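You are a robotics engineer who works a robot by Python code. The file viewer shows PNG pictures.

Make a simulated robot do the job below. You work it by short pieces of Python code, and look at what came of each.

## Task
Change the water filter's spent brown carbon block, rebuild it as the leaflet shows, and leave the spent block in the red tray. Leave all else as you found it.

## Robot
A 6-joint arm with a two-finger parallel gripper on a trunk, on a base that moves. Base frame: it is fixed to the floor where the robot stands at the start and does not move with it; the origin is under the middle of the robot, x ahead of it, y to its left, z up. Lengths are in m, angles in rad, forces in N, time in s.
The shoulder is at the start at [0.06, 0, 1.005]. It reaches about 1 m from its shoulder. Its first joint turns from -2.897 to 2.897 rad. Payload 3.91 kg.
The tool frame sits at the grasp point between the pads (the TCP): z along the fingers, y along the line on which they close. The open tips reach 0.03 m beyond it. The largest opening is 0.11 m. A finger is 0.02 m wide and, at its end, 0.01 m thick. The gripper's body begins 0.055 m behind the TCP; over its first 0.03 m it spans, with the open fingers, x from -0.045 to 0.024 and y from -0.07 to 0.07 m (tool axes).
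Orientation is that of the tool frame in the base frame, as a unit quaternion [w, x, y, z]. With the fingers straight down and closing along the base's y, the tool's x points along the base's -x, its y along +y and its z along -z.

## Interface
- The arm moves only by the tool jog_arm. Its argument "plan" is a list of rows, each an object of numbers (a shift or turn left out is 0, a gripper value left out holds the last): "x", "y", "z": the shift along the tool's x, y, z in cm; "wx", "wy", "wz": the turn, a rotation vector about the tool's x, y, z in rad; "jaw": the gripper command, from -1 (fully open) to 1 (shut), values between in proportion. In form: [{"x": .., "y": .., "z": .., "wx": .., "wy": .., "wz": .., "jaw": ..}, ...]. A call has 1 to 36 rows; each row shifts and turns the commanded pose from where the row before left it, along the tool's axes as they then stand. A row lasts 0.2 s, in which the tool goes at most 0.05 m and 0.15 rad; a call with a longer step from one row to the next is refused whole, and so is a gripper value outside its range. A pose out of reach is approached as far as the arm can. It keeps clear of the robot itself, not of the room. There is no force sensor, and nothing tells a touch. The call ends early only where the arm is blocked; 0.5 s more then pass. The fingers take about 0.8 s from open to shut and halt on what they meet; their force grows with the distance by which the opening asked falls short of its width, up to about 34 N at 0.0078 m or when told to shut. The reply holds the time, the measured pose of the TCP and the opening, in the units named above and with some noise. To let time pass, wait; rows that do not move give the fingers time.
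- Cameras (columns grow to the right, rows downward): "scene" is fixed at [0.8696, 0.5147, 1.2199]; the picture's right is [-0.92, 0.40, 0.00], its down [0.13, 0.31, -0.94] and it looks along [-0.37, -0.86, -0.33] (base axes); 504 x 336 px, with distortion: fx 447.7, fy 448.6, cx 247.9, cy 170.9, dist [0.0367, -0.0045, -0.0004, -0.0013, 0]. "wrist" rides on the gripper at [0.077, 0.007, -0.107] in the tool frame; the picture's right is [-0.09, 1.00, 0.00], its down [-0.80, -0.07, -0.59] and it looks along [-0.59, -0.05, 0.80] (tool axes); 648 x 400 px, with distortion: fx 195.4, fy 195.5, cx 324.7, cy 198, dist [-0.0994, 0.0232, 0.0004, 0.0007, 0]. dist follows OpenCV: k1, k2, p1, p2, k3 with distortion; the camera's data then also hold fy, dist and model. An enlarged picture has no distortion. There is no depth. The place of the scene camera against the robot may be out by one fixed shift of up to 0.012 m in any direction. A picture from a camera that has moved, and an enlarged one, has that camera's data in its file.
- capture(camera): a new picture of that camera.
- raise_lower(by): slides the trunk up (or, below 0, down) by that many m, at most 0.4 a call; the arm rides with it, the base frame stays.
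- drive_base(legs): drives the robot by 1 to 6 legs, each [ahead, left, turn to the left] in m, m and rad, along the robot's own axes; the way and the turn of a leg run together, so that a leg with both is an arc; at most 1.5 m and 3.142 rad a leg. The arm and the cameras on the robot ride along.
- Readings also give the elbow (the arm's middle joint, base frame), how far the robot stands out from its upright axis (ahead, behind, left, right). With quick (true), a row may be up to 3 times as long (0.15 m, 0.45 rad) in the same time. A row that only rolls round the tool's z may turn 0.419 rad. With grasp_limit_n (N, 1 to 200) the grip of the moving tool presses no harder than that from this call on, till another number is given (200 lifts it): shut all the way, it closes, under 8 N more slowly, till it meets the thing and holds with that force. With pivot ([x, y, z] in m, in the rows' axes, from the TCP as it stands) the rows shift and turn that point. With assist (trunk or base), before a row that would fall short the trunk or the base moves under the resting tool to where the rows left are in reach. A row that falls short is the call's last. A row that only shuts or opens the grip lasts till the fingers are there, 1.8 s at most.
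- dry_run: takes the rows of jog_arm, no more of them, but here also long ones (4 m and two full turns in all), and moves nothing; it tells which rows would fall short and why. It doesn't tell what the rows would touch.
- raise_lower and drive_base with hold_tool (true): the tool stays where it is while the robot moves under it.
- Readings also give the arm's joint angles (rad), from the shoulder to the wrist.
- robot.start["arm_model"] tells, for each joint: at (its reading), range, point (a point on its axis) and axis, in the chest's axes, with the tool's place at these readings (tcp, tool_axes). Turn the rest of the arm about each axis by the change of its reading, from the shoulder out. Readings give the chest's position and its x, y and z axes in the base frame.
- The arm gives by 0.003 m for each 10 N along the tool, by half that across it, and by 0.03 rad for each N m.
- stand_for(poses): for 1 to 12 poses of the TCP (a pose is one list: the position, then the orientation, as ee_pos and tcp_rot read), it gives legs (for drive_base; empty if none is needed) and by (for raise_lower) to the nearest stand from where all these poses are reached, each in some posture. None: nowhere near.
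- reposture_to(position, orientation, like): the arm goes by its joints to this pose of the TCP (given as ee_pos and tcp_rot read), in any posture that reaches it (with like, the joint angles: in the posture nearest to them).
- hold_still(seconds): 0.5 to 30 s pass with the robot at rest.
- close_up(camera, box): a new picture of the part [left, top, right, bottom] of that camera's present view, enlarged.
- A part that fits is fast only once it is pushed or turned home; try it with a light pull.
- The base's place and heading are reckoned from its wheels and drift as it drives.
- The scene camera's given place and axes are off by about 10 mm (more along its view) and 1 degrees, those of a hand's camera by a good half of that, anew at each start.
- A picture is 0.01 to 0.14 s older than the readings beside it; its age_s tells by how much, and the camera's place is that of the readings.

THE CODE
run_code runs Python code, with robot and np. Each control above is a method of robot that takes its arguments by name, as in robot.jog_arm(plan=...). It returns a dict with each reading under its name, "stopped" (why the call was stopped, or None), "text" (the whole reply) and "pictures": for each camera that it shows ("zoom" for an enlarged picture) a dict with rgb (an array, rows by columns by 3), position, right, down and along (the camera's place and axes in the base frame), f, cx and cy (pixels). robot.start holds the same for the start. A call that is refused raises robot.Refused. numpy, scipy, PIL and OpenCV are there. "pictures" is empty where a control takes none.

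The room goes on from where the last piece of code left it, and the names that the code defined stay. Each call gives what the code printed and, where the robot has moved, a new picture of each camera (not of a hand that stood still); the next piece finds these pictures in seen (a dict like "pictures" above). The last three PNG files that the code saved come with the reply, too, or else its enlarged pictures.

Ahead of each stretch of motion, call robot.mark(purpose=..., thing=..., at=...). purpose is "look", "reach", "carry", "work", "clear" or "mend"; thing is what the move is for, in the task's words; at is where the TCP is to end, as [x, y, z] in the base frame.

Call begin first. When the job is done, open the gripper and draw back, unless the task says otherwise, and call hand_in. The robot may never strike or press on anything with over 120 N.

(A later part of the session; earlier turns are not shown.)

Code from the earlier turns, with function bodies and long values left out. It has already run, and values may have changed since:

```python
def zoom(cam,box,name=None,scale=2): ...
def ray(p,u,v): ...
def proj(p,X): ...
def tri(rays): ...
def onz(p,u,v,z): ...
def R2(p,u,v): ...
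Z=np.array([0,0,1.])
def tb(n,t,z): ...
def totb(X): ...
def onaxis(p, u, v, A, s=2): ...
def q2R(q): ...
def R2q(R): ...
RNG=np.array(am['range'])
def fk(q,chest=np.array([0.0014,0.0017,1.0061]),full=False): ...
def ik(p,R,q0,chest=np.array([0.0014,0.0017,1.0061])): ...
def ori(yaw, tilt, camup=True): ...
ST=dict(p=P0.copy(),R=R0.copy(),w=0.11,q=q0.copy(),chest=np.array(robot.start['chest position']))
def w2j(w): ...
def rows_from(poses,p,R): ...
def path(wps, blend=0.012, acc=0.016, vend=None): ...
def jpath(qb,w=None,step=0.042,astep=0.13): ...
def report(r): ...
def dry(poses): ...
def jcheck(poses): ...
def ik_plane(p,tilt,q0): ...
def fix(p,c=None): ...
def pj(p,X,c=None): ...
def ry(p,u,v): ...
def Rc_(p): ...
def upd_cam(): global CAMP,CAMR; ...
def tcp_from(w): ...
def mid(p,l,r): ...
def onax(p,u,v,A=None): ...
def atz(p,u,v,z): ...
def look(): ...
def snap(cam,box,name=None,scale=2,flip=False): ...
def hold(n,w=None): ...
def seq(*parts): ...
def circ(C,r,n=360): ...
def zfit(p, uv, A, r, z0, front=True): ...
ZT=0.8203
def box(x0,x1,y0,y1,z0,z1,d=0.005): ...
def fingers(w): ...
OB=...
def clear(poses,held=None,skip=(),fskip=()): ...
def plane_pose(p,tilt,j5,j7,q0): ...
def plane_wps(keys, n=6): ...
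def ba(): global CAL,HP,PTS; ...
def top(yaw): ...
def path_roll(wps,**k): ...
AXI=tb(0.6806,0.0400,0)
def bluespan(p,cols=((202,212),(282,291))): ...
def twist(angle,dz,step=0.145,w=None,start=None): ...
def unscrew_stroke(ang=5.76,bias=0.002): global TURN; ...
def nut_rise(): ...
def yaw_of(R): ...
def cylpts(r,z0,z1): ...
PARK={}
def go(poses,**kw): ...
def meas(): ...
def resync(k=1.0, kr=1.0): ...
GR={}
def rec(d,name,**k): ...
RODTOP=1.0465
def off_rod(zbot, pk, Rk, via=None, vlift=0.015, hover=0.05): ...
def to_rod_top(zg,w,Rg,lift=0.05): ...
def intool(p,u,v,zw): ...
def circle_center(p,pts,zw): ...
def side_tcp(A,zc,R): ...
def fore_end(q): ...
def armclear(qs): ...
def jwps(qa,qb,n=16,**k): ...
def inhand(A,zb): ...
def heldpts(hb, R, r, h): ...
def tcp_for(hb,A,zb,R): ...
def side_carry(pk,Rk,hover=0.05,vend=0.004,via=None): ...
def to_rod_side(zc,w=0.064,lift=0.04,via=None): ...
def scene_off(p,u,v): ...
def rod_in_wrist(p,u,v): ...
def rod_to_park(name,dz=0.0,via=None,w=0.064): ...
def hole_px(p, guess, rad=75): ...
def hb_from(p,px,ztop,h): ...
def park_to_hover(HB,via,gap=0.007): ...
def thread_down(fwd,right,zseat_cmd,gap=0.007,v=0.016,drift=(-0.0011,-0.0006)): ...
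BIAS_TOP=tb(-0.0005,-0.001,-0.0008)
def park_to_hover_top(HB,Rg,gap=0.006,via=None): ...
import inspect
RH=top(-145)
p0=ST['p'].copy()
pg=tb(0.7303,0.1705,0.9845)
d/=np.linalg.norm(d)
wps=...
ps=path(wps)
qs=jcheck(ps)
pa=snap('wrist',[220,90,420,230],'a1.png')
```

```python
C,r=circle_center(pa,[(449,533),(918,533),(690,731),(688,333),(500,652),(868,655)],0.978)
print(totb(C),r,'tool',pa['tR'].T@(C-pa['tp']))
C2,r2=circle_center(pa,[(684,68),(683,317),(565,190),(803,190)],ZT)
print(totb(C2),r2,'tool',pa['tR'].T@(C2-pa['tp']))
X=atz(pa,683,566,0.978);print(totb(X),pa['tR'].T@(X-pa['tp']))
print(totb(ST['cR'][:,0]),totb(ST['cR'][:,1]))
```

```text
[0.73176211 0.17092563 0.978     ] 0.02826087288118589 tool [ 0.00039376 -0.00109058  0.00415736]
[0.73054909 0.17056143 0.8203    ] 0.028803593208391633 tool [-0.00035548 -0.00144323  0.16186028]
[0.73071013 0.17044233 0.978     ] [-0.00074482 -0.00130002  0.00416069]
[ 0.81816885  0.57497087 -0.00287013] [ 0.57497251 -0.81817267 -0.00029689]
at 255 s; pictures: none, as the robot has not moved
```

```python
p1=ST['p']-ST['R'][:,1]*0.001
go(seq([(p1,None,0.07)],hold(1,0.0),hold(2,0.0)),grasp_limit_n=25);look()
pa=snap('wrist',[220,90,420,230],'a1.png')
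pb=snap('scene',[120,100,240,220],'a2.png')
```

```text
t 256.5 stopped None | tcp(n,t,z) [0.7309 0.1701 0.9826] err mm [ 1.2 -1.3 -1.9] rot err [ 0.0016  0.0012 -0.0005] width 0.0571 
   q [0.438, 1.108, 0.0, 0.757, 0.002, 1.274, 2.812] chest [0.002, -0.0013, 1.105]
   cam-tcp [0.7309 0.1695 0.9829] err mm [ 1.1 -1.8 -1.6] rot [0.0016 0.0005 0.0011]
at 257 s; pictures: scene, wrist, a1.png, a2.png
```

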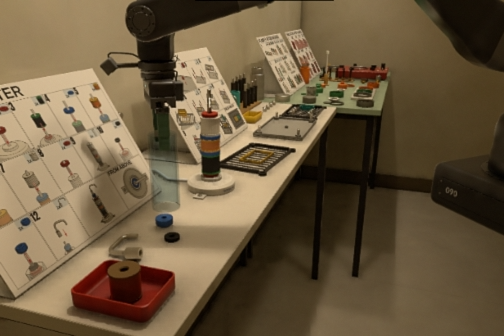

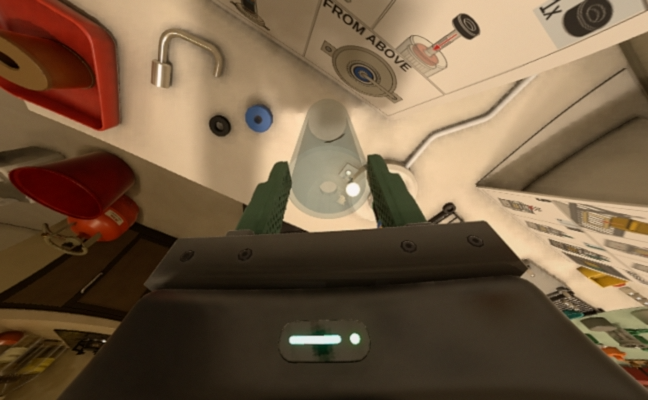

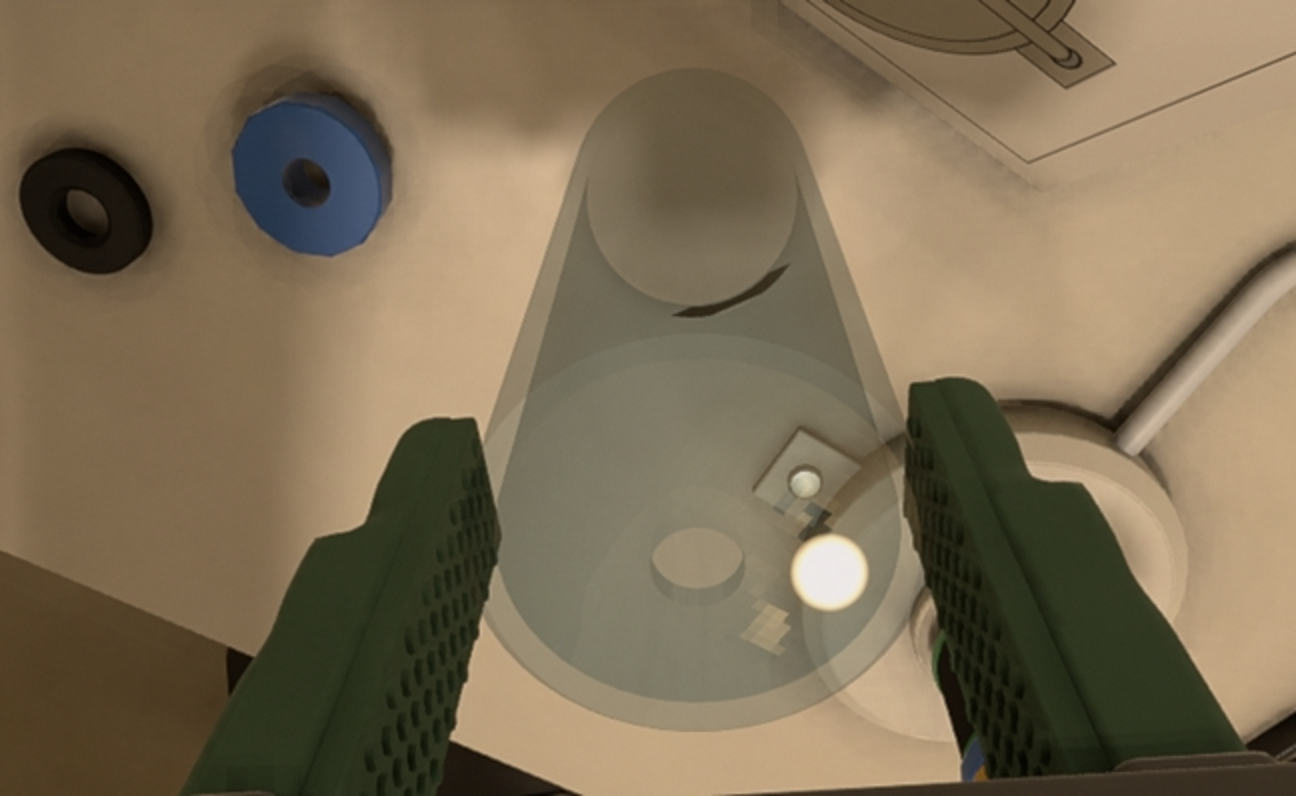

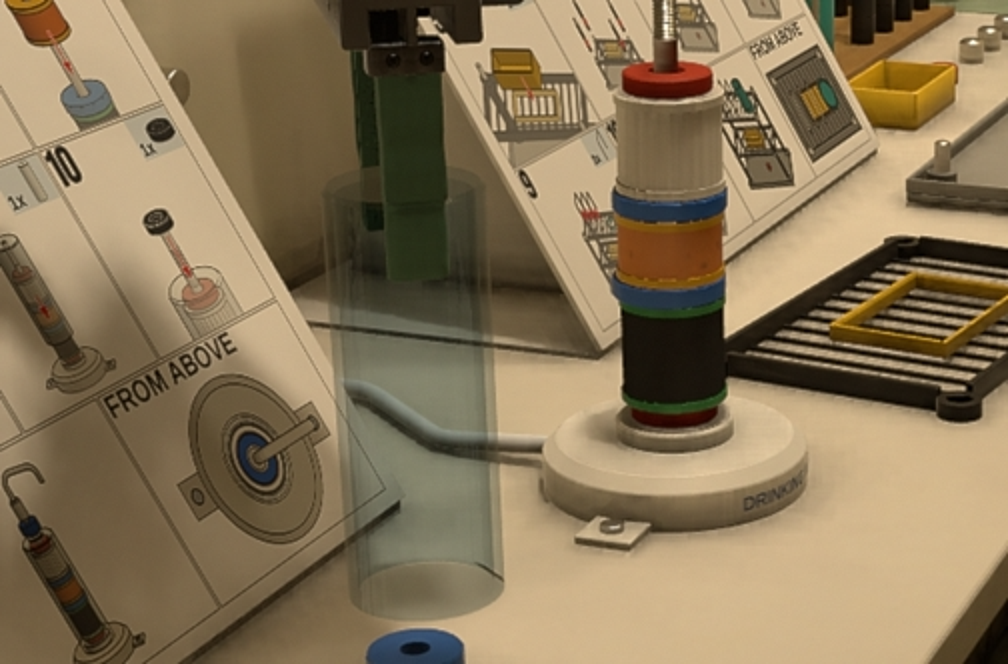

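```python
OB.pop('housing',None)
HBH=np.array([-0.0004,0,0.1625])
p0=ST['p'].copy();ph=tcp_for(HBH,AXI,1.004,RH)-np.array([BIAS_TOP[0],BIAS_TOP[1],-0.0012])
print(totb(ph))
d=(p0-ph)*[1,1,0];d/=np.linalg.norm(d);pxy=ph*[1,1,0]
wps=[dict(p=p0+Z*0.008,v=0.005),dict(p=p0+Z*0.06-d*0.008,v=0.03),dict(p=pxy+d*0.075+Z*1.20),dict(p=pxy+d*0.05+Z*1.232),dict(p=pxy+Z*1.232,v=0.025),dict(p=ph+Z*0.015,v=0.02),dict(p=ph,v=0.008)]
ps=path(wps,blend=0.008);clear(ps,held=heldpts(HBH,RH,0.029,0.1575));qs=jcheck(ps);armclear(qs)
for p,R,w in ps: print(totb(p).round(4))
print(robot.dry_run(plan=rows_from(ps,ST['p'],ST['R']))['text'])
```

```text
[0.68142766 0.04122943 1.1677    ]
rows 17 {'held-rod': (0.0229, 10), 'held-stack': (0.0102, 16), 'held-table': (0.0032, 0), 'held-leaf': (0.016, 0)}
rows 17 min [ 0.44  0.78  0.    0.58 -0.    1.28  2.64] max [ 0.61  1.1   0.    0.82 -0.    1.72  2.82] step [0.03 0.04 0.   0.05 0.   0.07 0.03]
{}
[0.7296 0.1711 0.9889]
[0.7295 0.1707 0.9945]
[0.7287 0.1686 1.0112]
[0.7272 0.1645 1.0385]
[0.7238 0.1554 1.0697]
[0.7194 0.1434 1.1053]
[0.7149 0.1314 1.1409]
[0.7105 0.1194 1.1765]
[0.7048 0.1041 1.2101]
[0.6978 0.0855 1.2303]
[0.6899 0.0641 1.232 ]
[0.6827 0.0447 1.2295]
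[0.6814 0.0412 1.2142]
[0.6814 0.0412 1.1953]
[0.6814 0.0412 1.1817]
[0.6814 0.0412 1.1741]
[0.6814 0.0412 1.1677]
every row is in reach
at 257 s; pictures: scene, wrist
```

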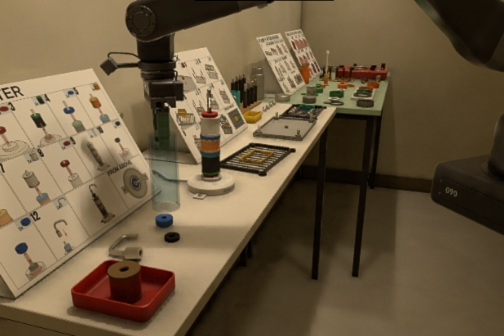

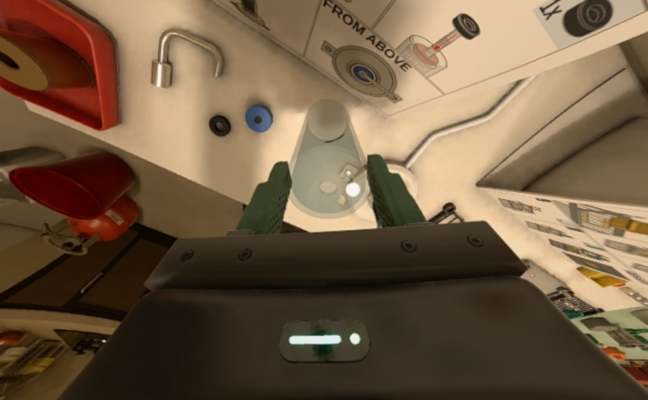

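```python
ph=tb(0.6808,0.0414,1.1677);pxy=ph*[1,1,0]
wps=[dict(p=p0+Z*0.008,v=0.005),dict(p=p0+Z*0.06-d*0.008,v=0.03),dict(p=pxy+d*0.075+Z*1.20),dict(p=pxy+d*0.05+Z*1.232),dict(p=pxy+Z*1.232,v=0.025),dict(p=ph+Z*0.015,v=0.02),dict(p=ph,v=0.008)]
ps=path(wps,blend=0.008)
robot.mark(purpose='carry',thing='clear housing',at=list(pxy+Z*1.006))
go(ps);look()
pa=snap('wrist',[260,100,390,220],'a1.png')
pb=snap('scene',[156,52,264,140],'a2.png')
```

```text
t 260.3 stopped None | tcp(n,t,z) [0.6834 0.0407 1.168 ] err mm [ 2.6 -0.7  0.3] rot err [ 0.0016  0.0012 -0.0005] width 0.0571 
   q [0.616, 0.801, 0.0, 0.813, 0.002, 1.524, 2.634] chest [0.0025, -0.0006, 1.1061]
   cam-tcp [0.6822 0.0405 1.1678] err mm [ 1.4 -0.9  0.1] rot [ 0.0023 -0.0015 -0.001 ]
at 260 s; pictures: scene, wrist, a1.png, a2.png
```

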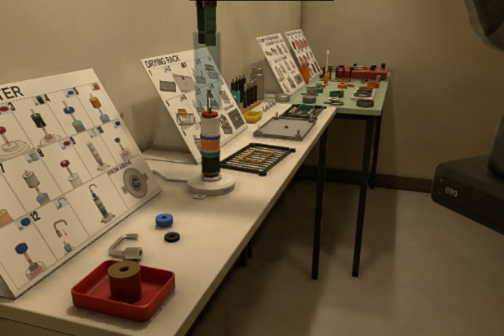

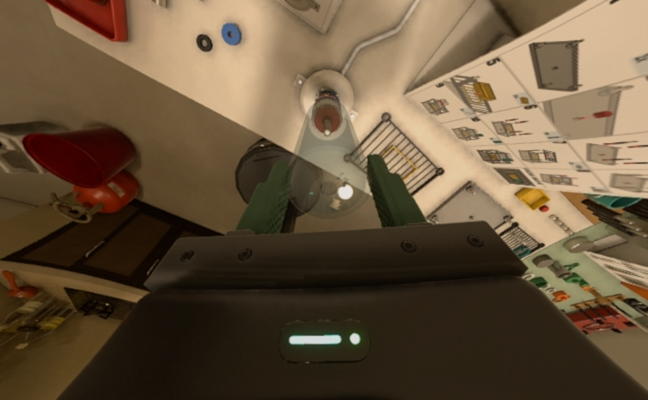

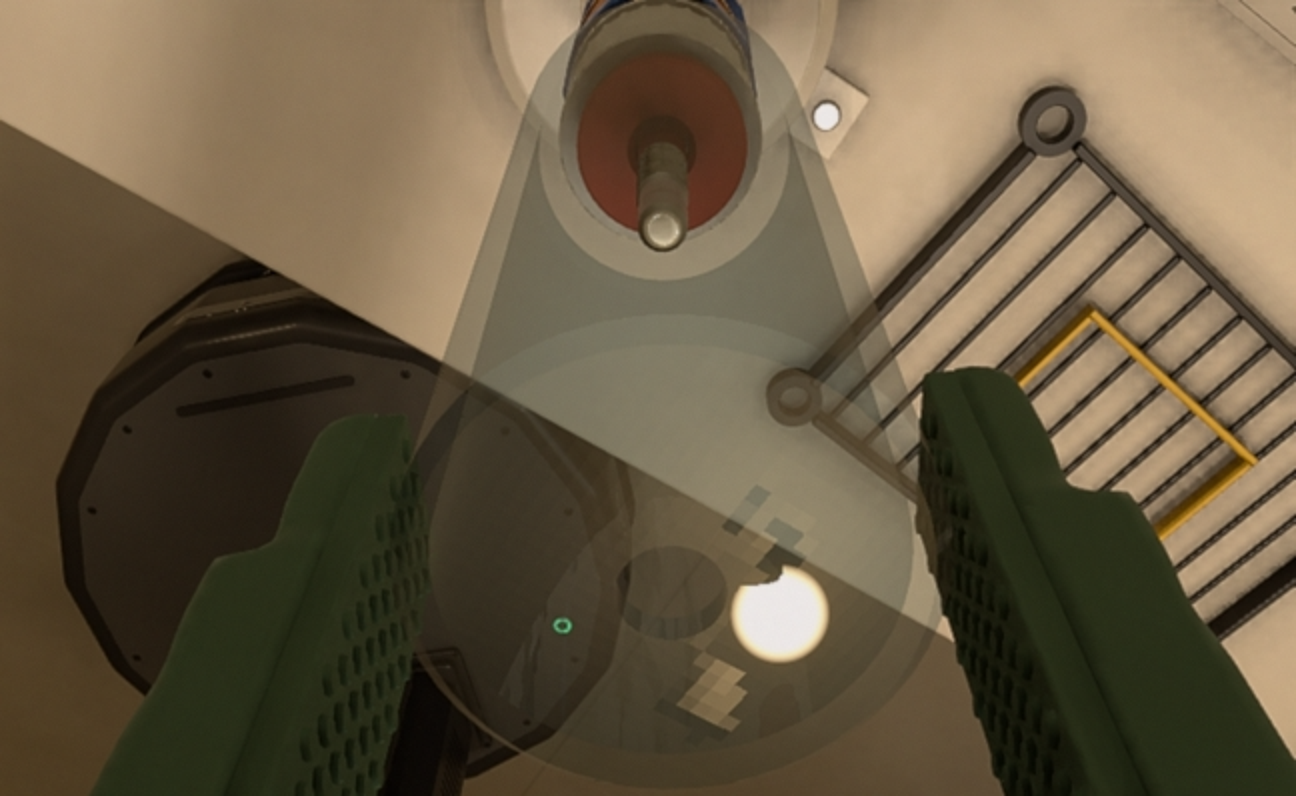

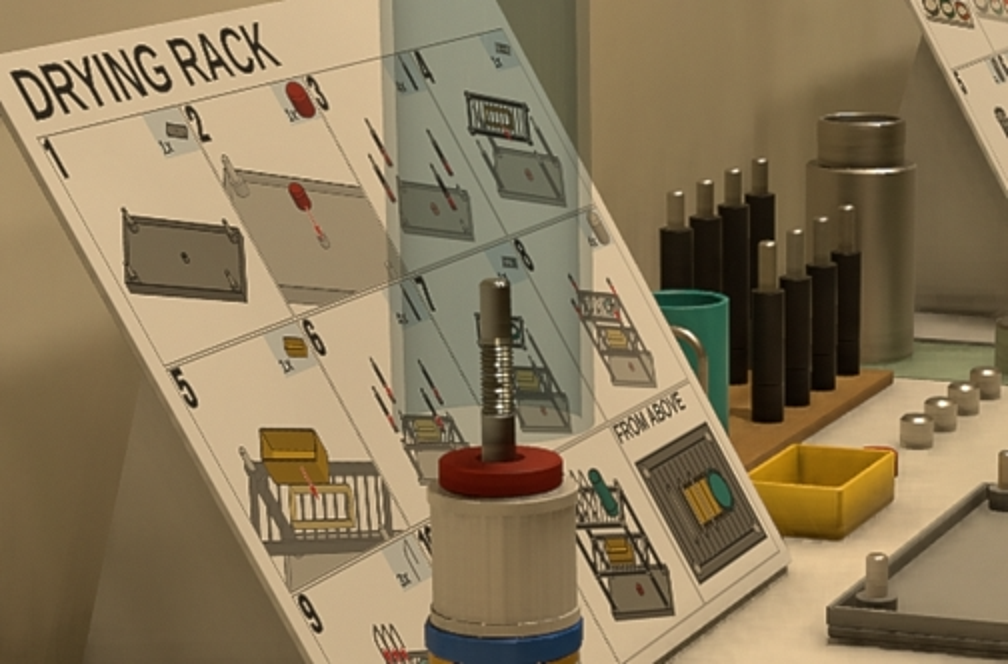

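```python
pb=snap('scene',[168,76,252,132],'a2.png')
pc=snap('scene',[168,20,252,76],'a3.png')
pa=snap('wrist',[295,95,360,150],'a1.png')
```

```text
at 260 s; pictures: a2.png, a3.png, a1.png
```

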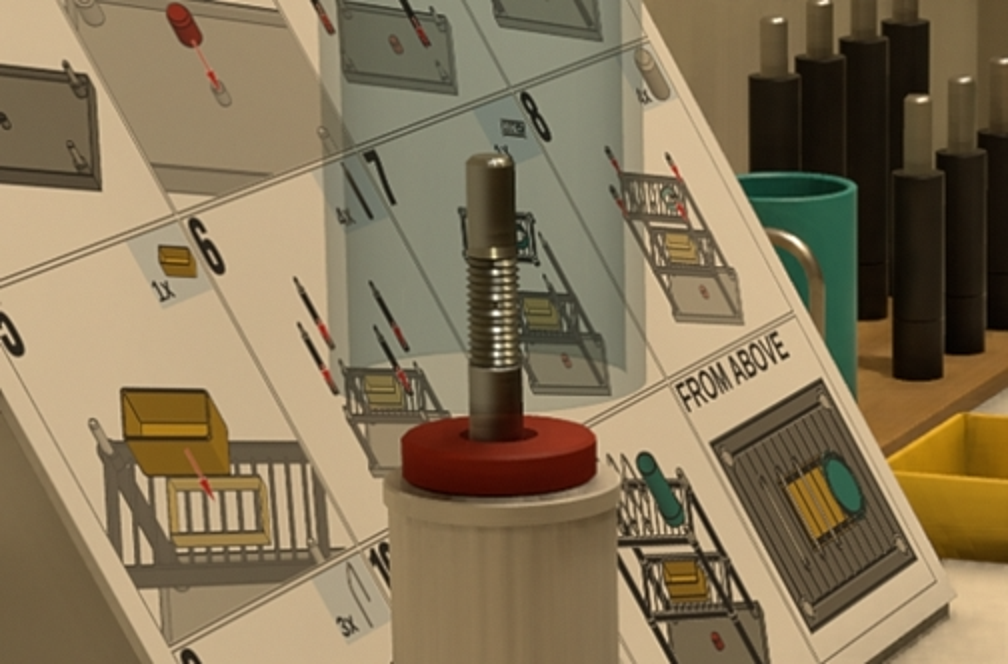

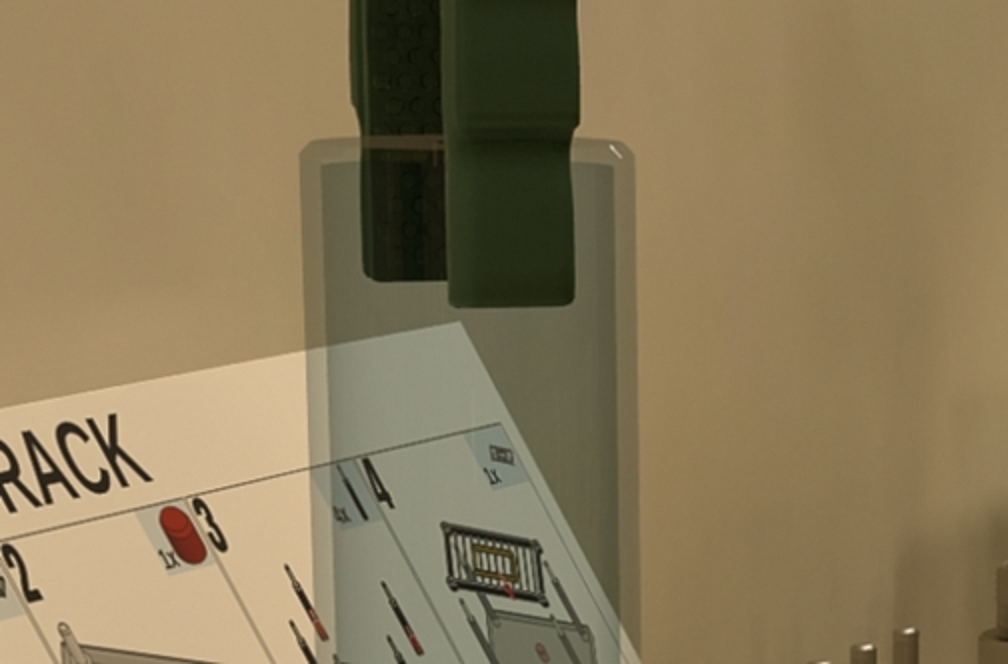

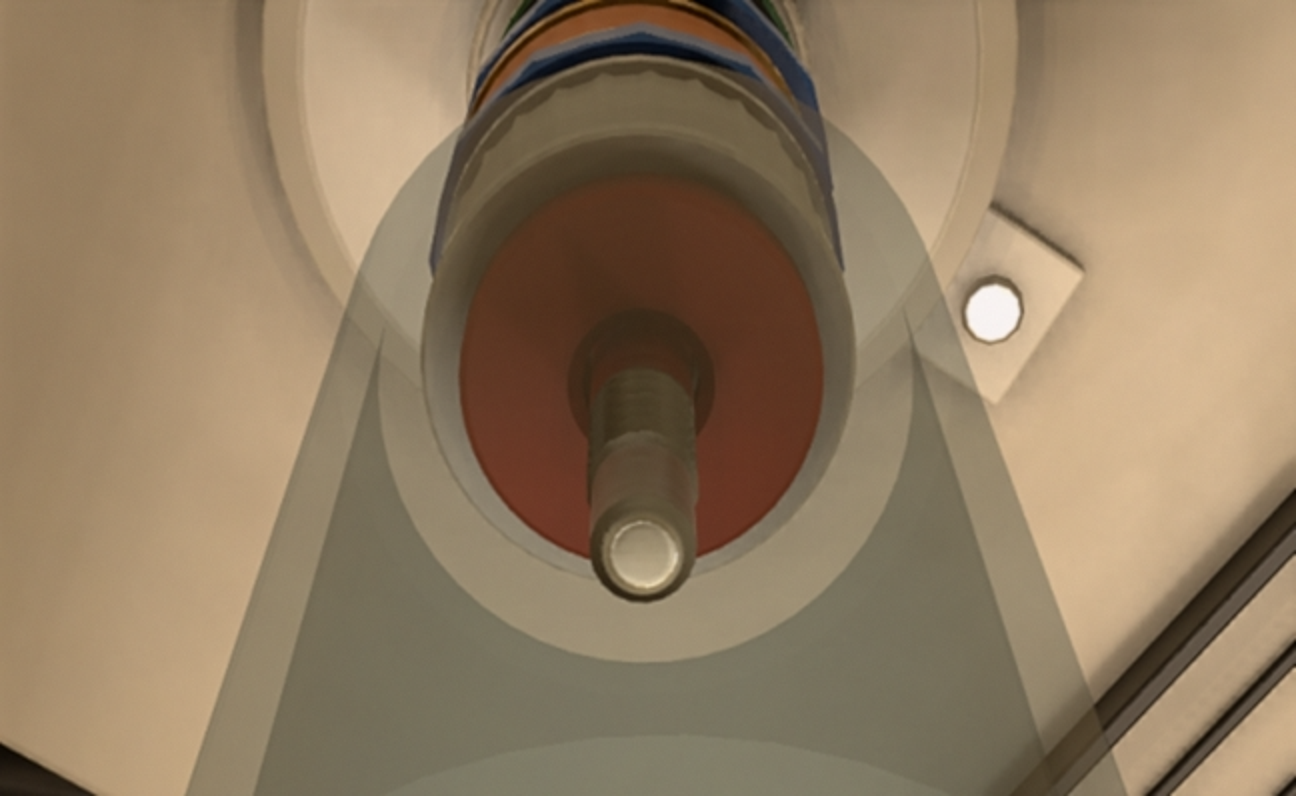

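```python
print('bottom',scene_off(pb,(329+646)/2,378),'top',scene_off(pc,(300+635)/2,165))
print('rod',scene_off(pb,496.5,400),scene_off(pb,490,180))
C,r=circle_center(pa,[(378,385),(914,385),(646,663),(435,553),(858,553)],1.0053)
print('inner bottom',totb(C),r)
C1,r1=circle_center(pa,[(460,378),(823,378),(641,192)],0.9955);print('gasket',totb(C1),r1)
X=atz(pa,644,554,RODTOP);print('rod tip',totb(X))
C2,r2=circle_center(pa,[(422,355),(856,355),(640,134)],0.9878);print('pleat',totb(C2),r2)
ty=pa['tR'][:,1];print('lateral vs rod',(C-X)@ty,'x',(C-X)@pa['tR'][:,0])
```

```text
bottom (np.float64(-0.00150382797568284), np.float64(1.0055825297599918)) top (np.float64(-0.0014086365636254603), np.float64(1.1592512046079042))
rod (np.float64(5.599226617304645e-05), np.float64(1.0014651793209208)) (np.float64(-0.00023841681790094557), np.float64(1.0419526460925295))
inner bottom [0.68183976 0.03985015 1.0053    ] 0.025460020662595072
gasket [0.68028803 0.03947346 0.9955    ] 0.01787762270255322
rod tip [0.68056808 0.03948106 1.0465    ]
pleat [0.67981343 0.03948098 0.9878    ] 0.021891573339217745
lateral vs rod 0.0004677497706936778 x 0.001147342313654451
at 260 s; pictures: none, as the robot has not moved
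```

```python
p0=ST['p'].copy();c=tb(-0.0009,-0.0002,0);p1=p0+c-Z*0.052
go(path([dict(p=p0+c-Z*0.012,v=0.008),dict(p=p1+Z*0.006,v=0.012),dict(p=p1,v=0.006)],blend=0.002));look()
pb=snap('scene',[168,110,252,166],'a2.png')
pa=snap('wrist',[295,95,360,150],'a1.png')
```

```text
t 262.0 stopped None | tcp(n,t,z) [0.6812 0.0393 1.1128] err mm [ 1.3 -1.9 -2.9] rot err [ 0.0016  0.0012 -0.0005] width 0.0571 
   q [0.616, 0.831, 0.0, 0.911, 0.002, 1.398, 2.634] chest [0.0025, -0.0006, 1.1061]
   cam-tcp [0.6805 0.0401 1.115 ] err mm [ 0.6 -1.1 -0.7] rot [ 0.0041 -0.0007  0.0006]
at 262 s; pictures: scene, wrist, a2.png, a1.png
```

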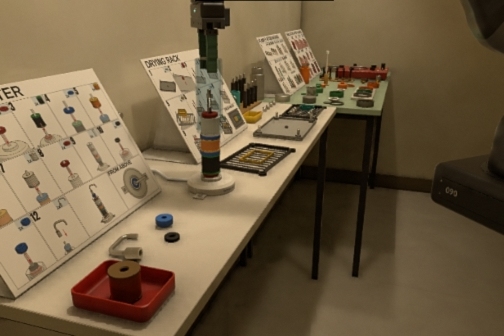

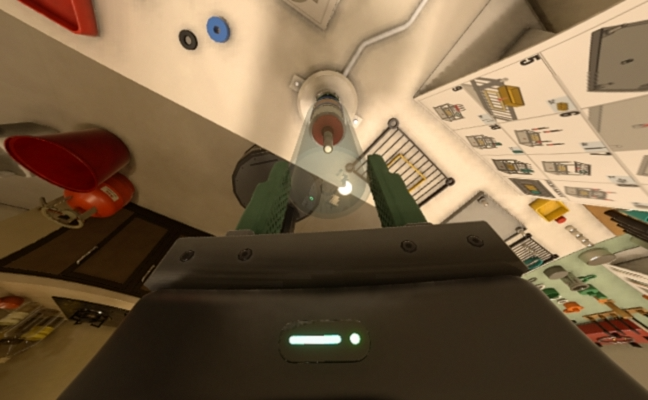

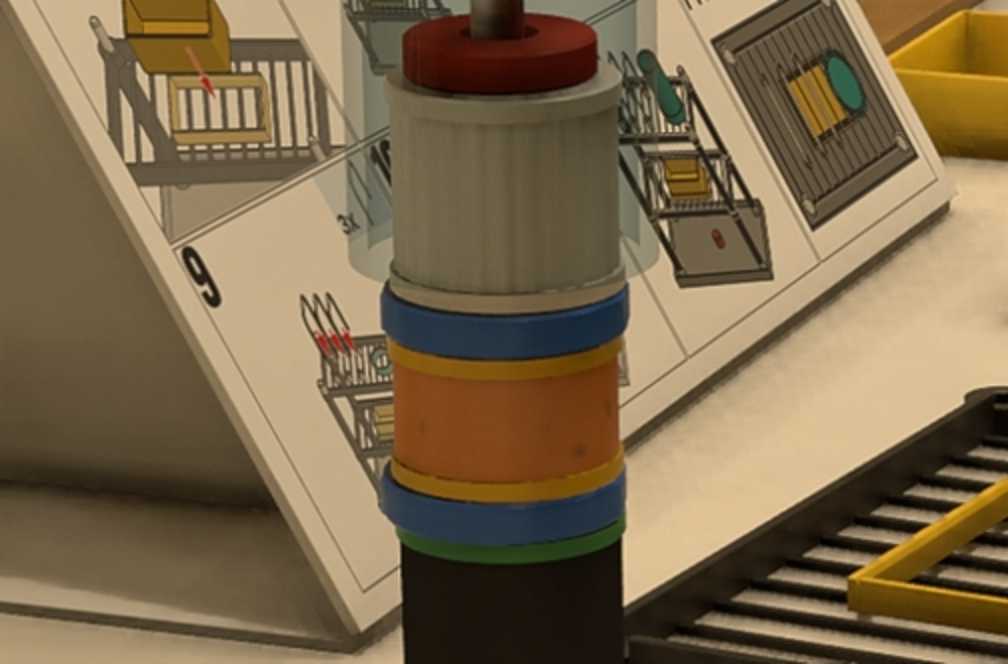

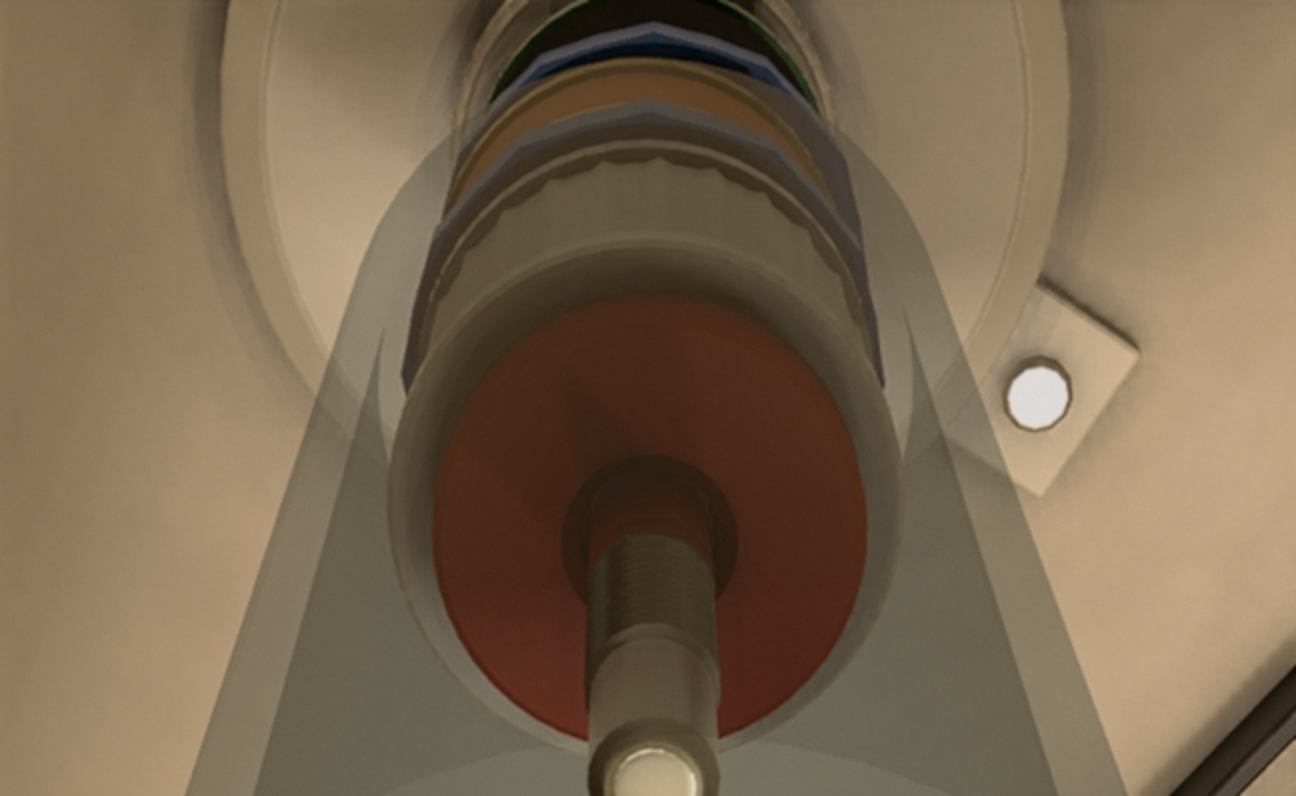

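```python
print(scene_off(pb,504.5,262),scene_off(pb,505,298),scene_off(pb,502,482),scene_off(pb,512,528))
p0=ST['p'].copy();p1=p0+tb(0.0002,0.0001,0)-Z*0.039
go(path([dict(p=p0-Z*0.016,v=0.005),dict(p=p1+Z*0.004,v=0.009),dict(p=p1,v=0.005)],blend=0.002));look()
pb=snap('scene',[168,130,252,186],'a2.png')
pa=snap('wrist',[280,95,376,205],'a1.png')
```

```text
(np.float64(0.0002711610823855051), np.float64(0.951335995350893)) (np.float64(0.00021601417318150483), np.float64(0.9443664655139368)) (np.float64(-0.0011222718482352726), np.float64(0.9082442203825959)) (np.float64(0.0005805851981787948), np.float64(0.8990348465306013))
t 263.7 stopped None | tcp(n,t,z) [0.6819 0.0394 1.0778] err mm [ 1.8 -1.9  1.1] rot err [ 0.0016  0.0012 -0.0005] width 0.0571 
   q [0.618, 0.866, 0.0, 0.958, 0.002, 1.316, 2.632] chest [0.0026, -0.0007, 1.1061]
   cam-tcp [0.6823 0.04   1.0749] err mm [ 2.2 -1.3 -1.8] rot [ 0.002  -0.0021 -0.0001]
at 264 s; pictures: scene, wrist, a2.png, a1.png
```

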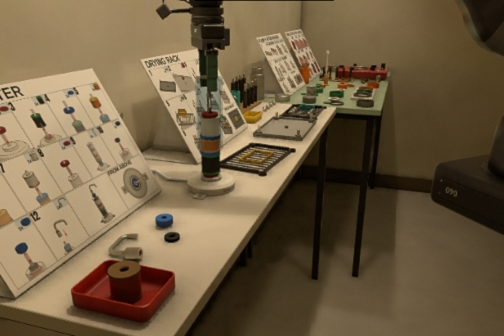

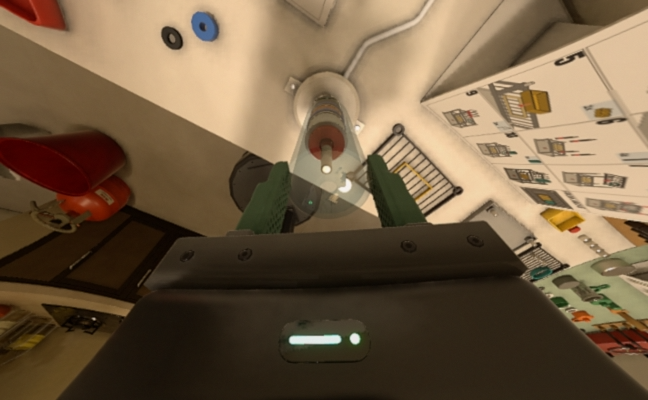

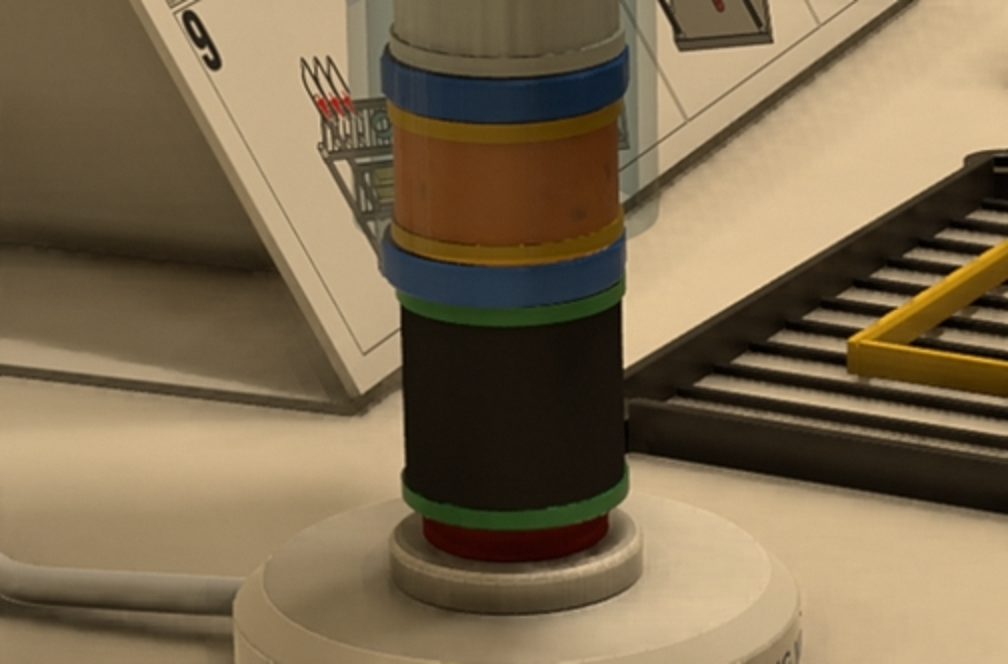

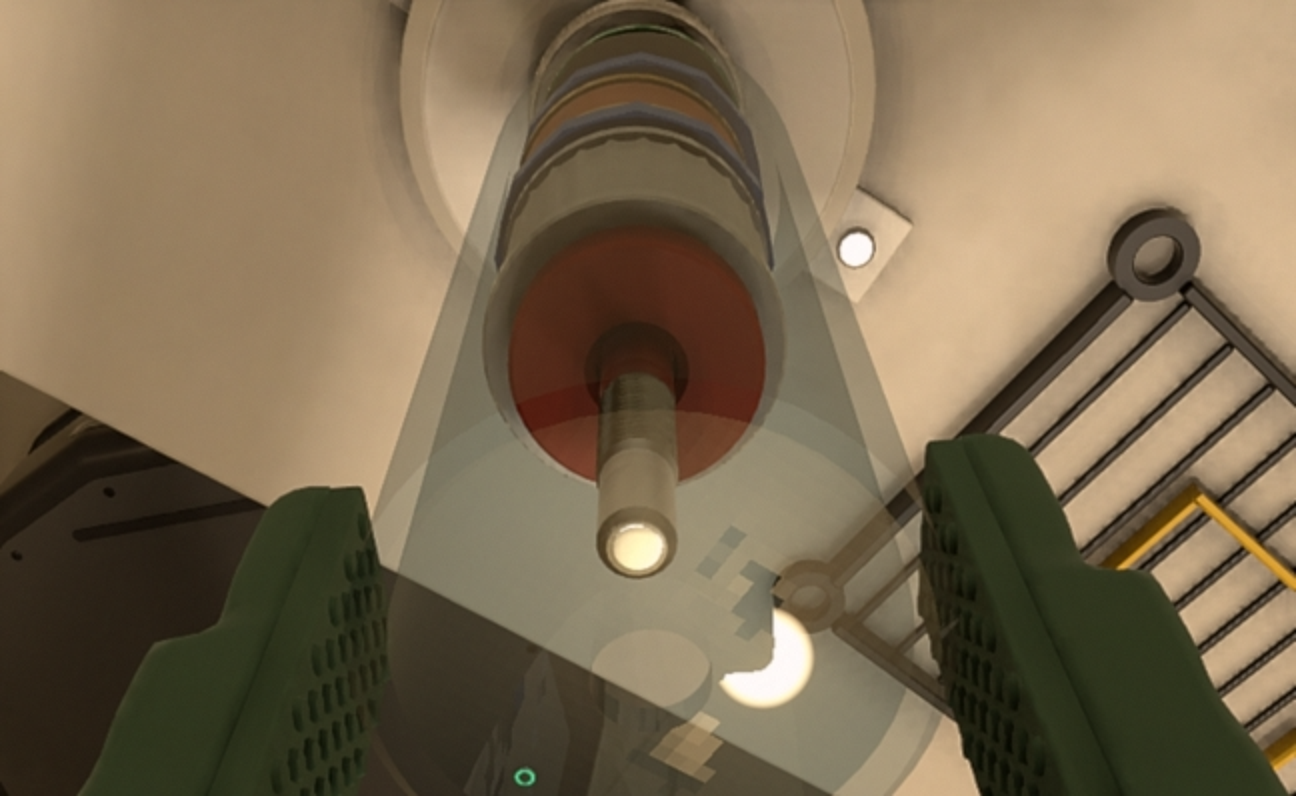

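```python
zt=ST['cp'][2]-0.0050
X=atz(pa,637,547,RODTOP);H=atz(pa,651,676,zt)
print(totb(X),totb(H),'tool',pa['tR'].T@(H-X), pa['tR'].T@(X-pa['tp']), pa['tR'].T@(H-pa['tp']))
print(scene_off(pb,506.5,215),scene_off(pb,516,545))
pc=snap('scene',[168,50,252,106],'a3.png')
```

```text
[0.68200304 0.04071213 1.0465    ] [0.68169246 0.03899749 1.06991874] tool [-0.00117055  0.00121635 -0.02342272] [ 0.00008324 -0.00075335  0.02841942] [-0.00108731  0.000463    0.0049967 ]
(np.float64(-0.00011477105476761028), np.float64(0.9142567919170264)) (np.float64(0.00030545576194481084), np.float64(0.8473211902125691))
at 264 s; pictures: a3.png
```

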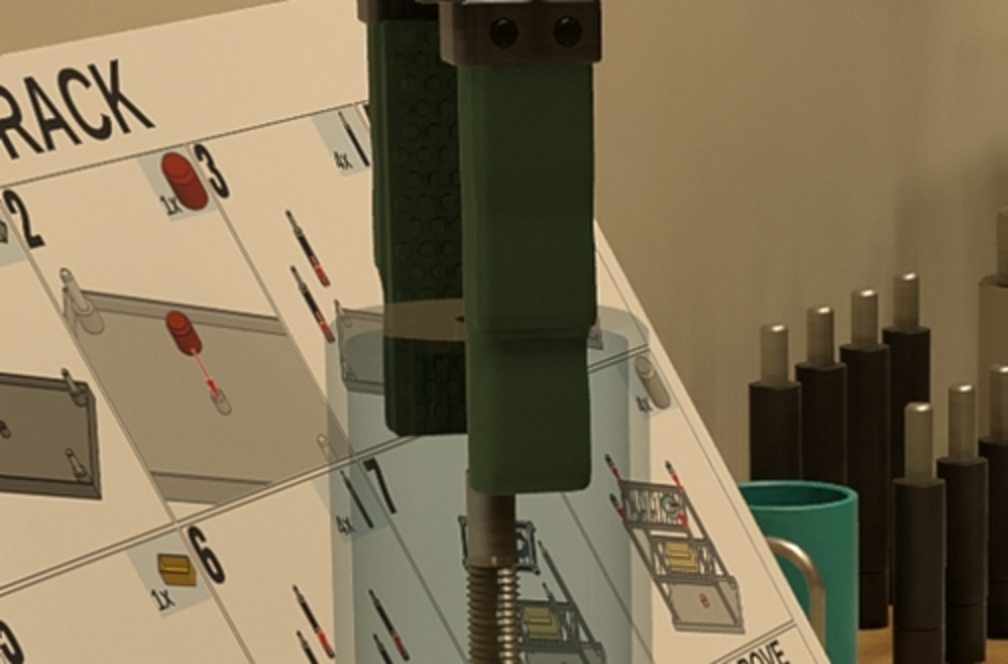

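```python
p0=ST['p'].copy();c=-ST['R'][:,1]*0.0007;p1=(p0+c)*[1,1,0]+Z*1.0185
go(path([dict(p=p0-Z*0.014,v=0.005),dict(p=p0+c-Z*0.034,v=0.005),dict(p=p1+Z*0.004,v=0.009),dict(p=p1,v=0.005)],blend=0.002));look()
pb=snap('scene',[168,145,252,201],'a2.png')
pa=snap('wrist',[280,95,376,235],'a1.png')
```

```text
t 266.3 stopped None | tcp(n,t,z) [0.6799 0.0418 1.0168] err mm [ 0.2 -0.1 -1.7] rot err [ 0.     -0.     -0.0005] width 0.0571 
   q [0.614, 0.925, 0.0, 1.023, 0.002, 1.19, 2.637] chest [0.0025, -0.001, 1.1061]
   cam-tcp [0.6806 0.0415 1.0187] err mm [ 0.9 -0.4  0.2] rot [ 0.0014 -0.0032  0.0005]
at 266 s; pictures: scene, wrist, a2.png, a1.png
```

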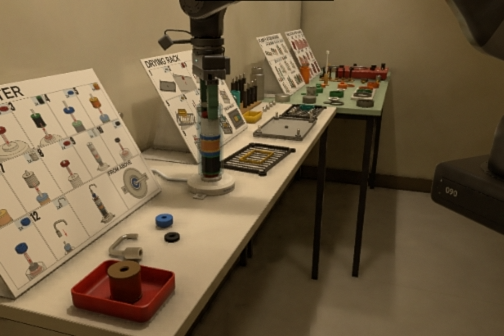

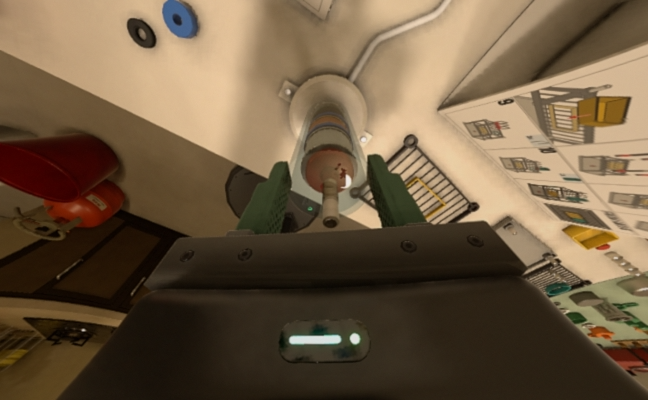

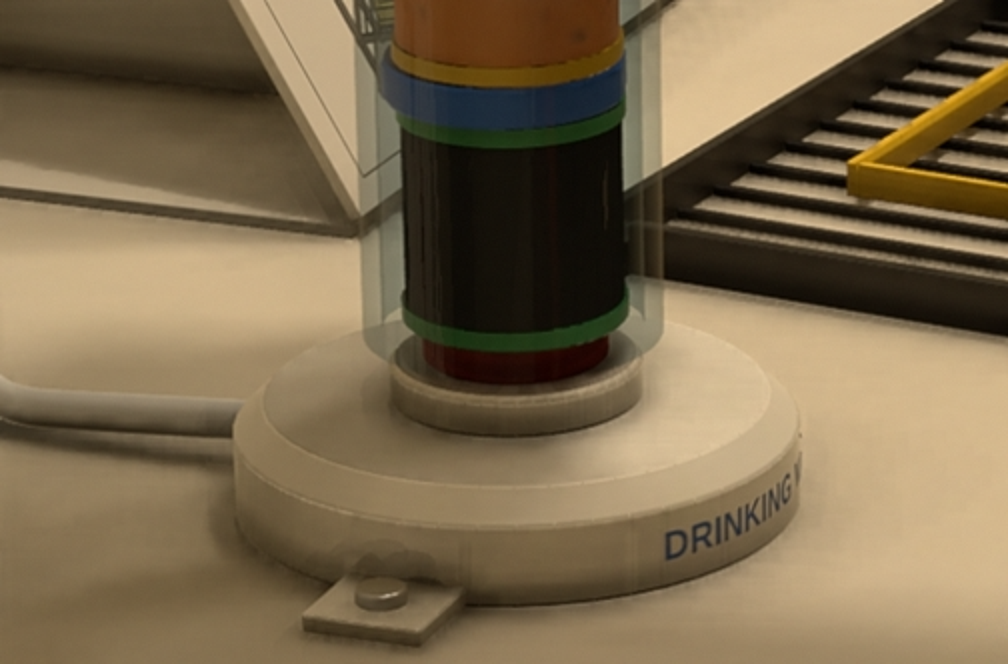

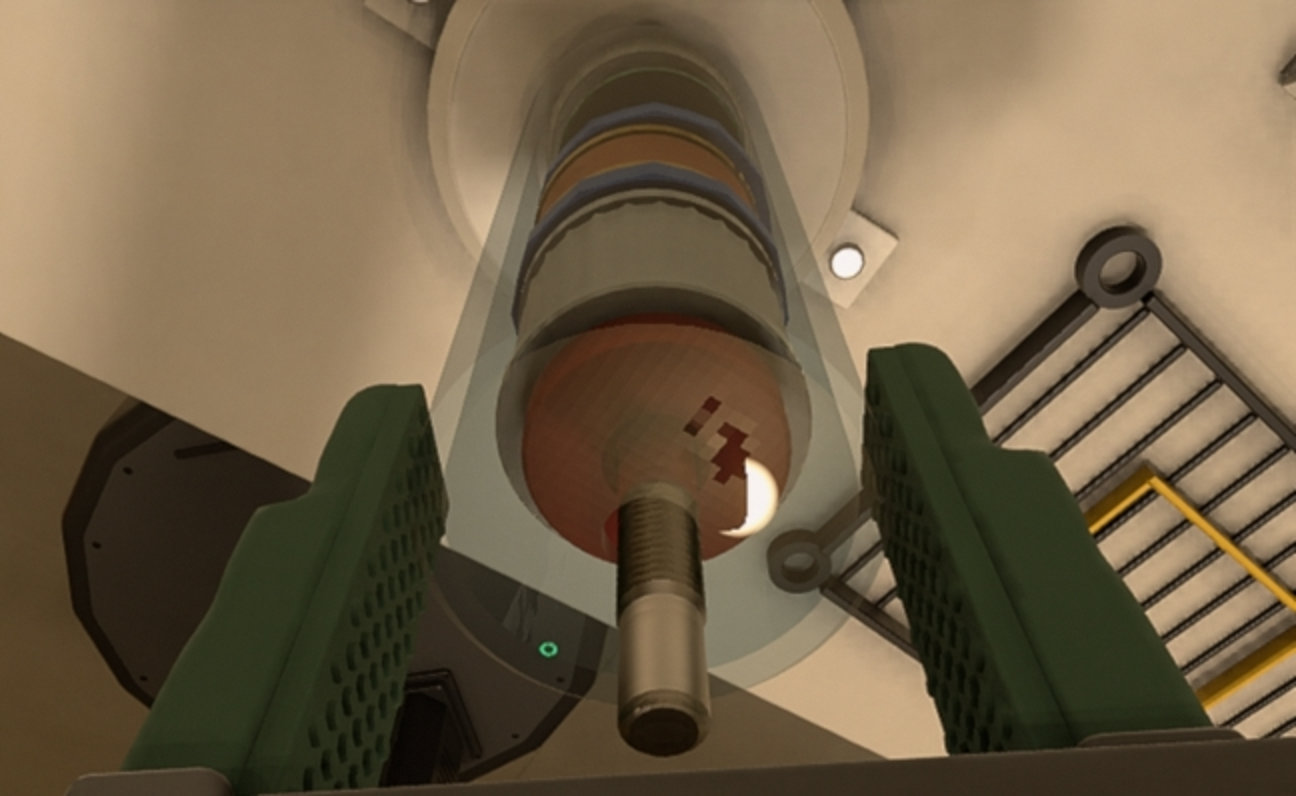

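```python
p0=ST['p'].copy();p1=(p0+tb(-0.0001,-0.0004,0))*[1,1,0]+Z*1.0045
go(path([dict(p=p1,v=0.0035)],blend=0.002));look()
pb=snap('scene',[168,145,252,201],'a2.png')
pc=snap('scene',[168,76,252,132],'a3.png')
pa=snap('wrist',[280,95,376,235],'a1.png')
```

```text
t 268.3 stopped None | tcp(n,t,z) [0.681  0.0402 1.0028] err mm [ 1.4 -1.3 -1.7] rot err [ 0.0016  0.0012 -0.0005] width 0.0572 
   q [0.616, 0.942, 0.0, 1.031, 0.002, 1.164, 2.632] chest [0.0026, -0.0007, 1.106]
   cam-tcp [0.6813 0.0406 1.0033] err mm [ 1.7 -0.8 -1.2] rot [ 0.0022  0.0001 -0.    ]
at 268 s; pictures: scene, wrist, a2.png, a3.png, a1.png
```

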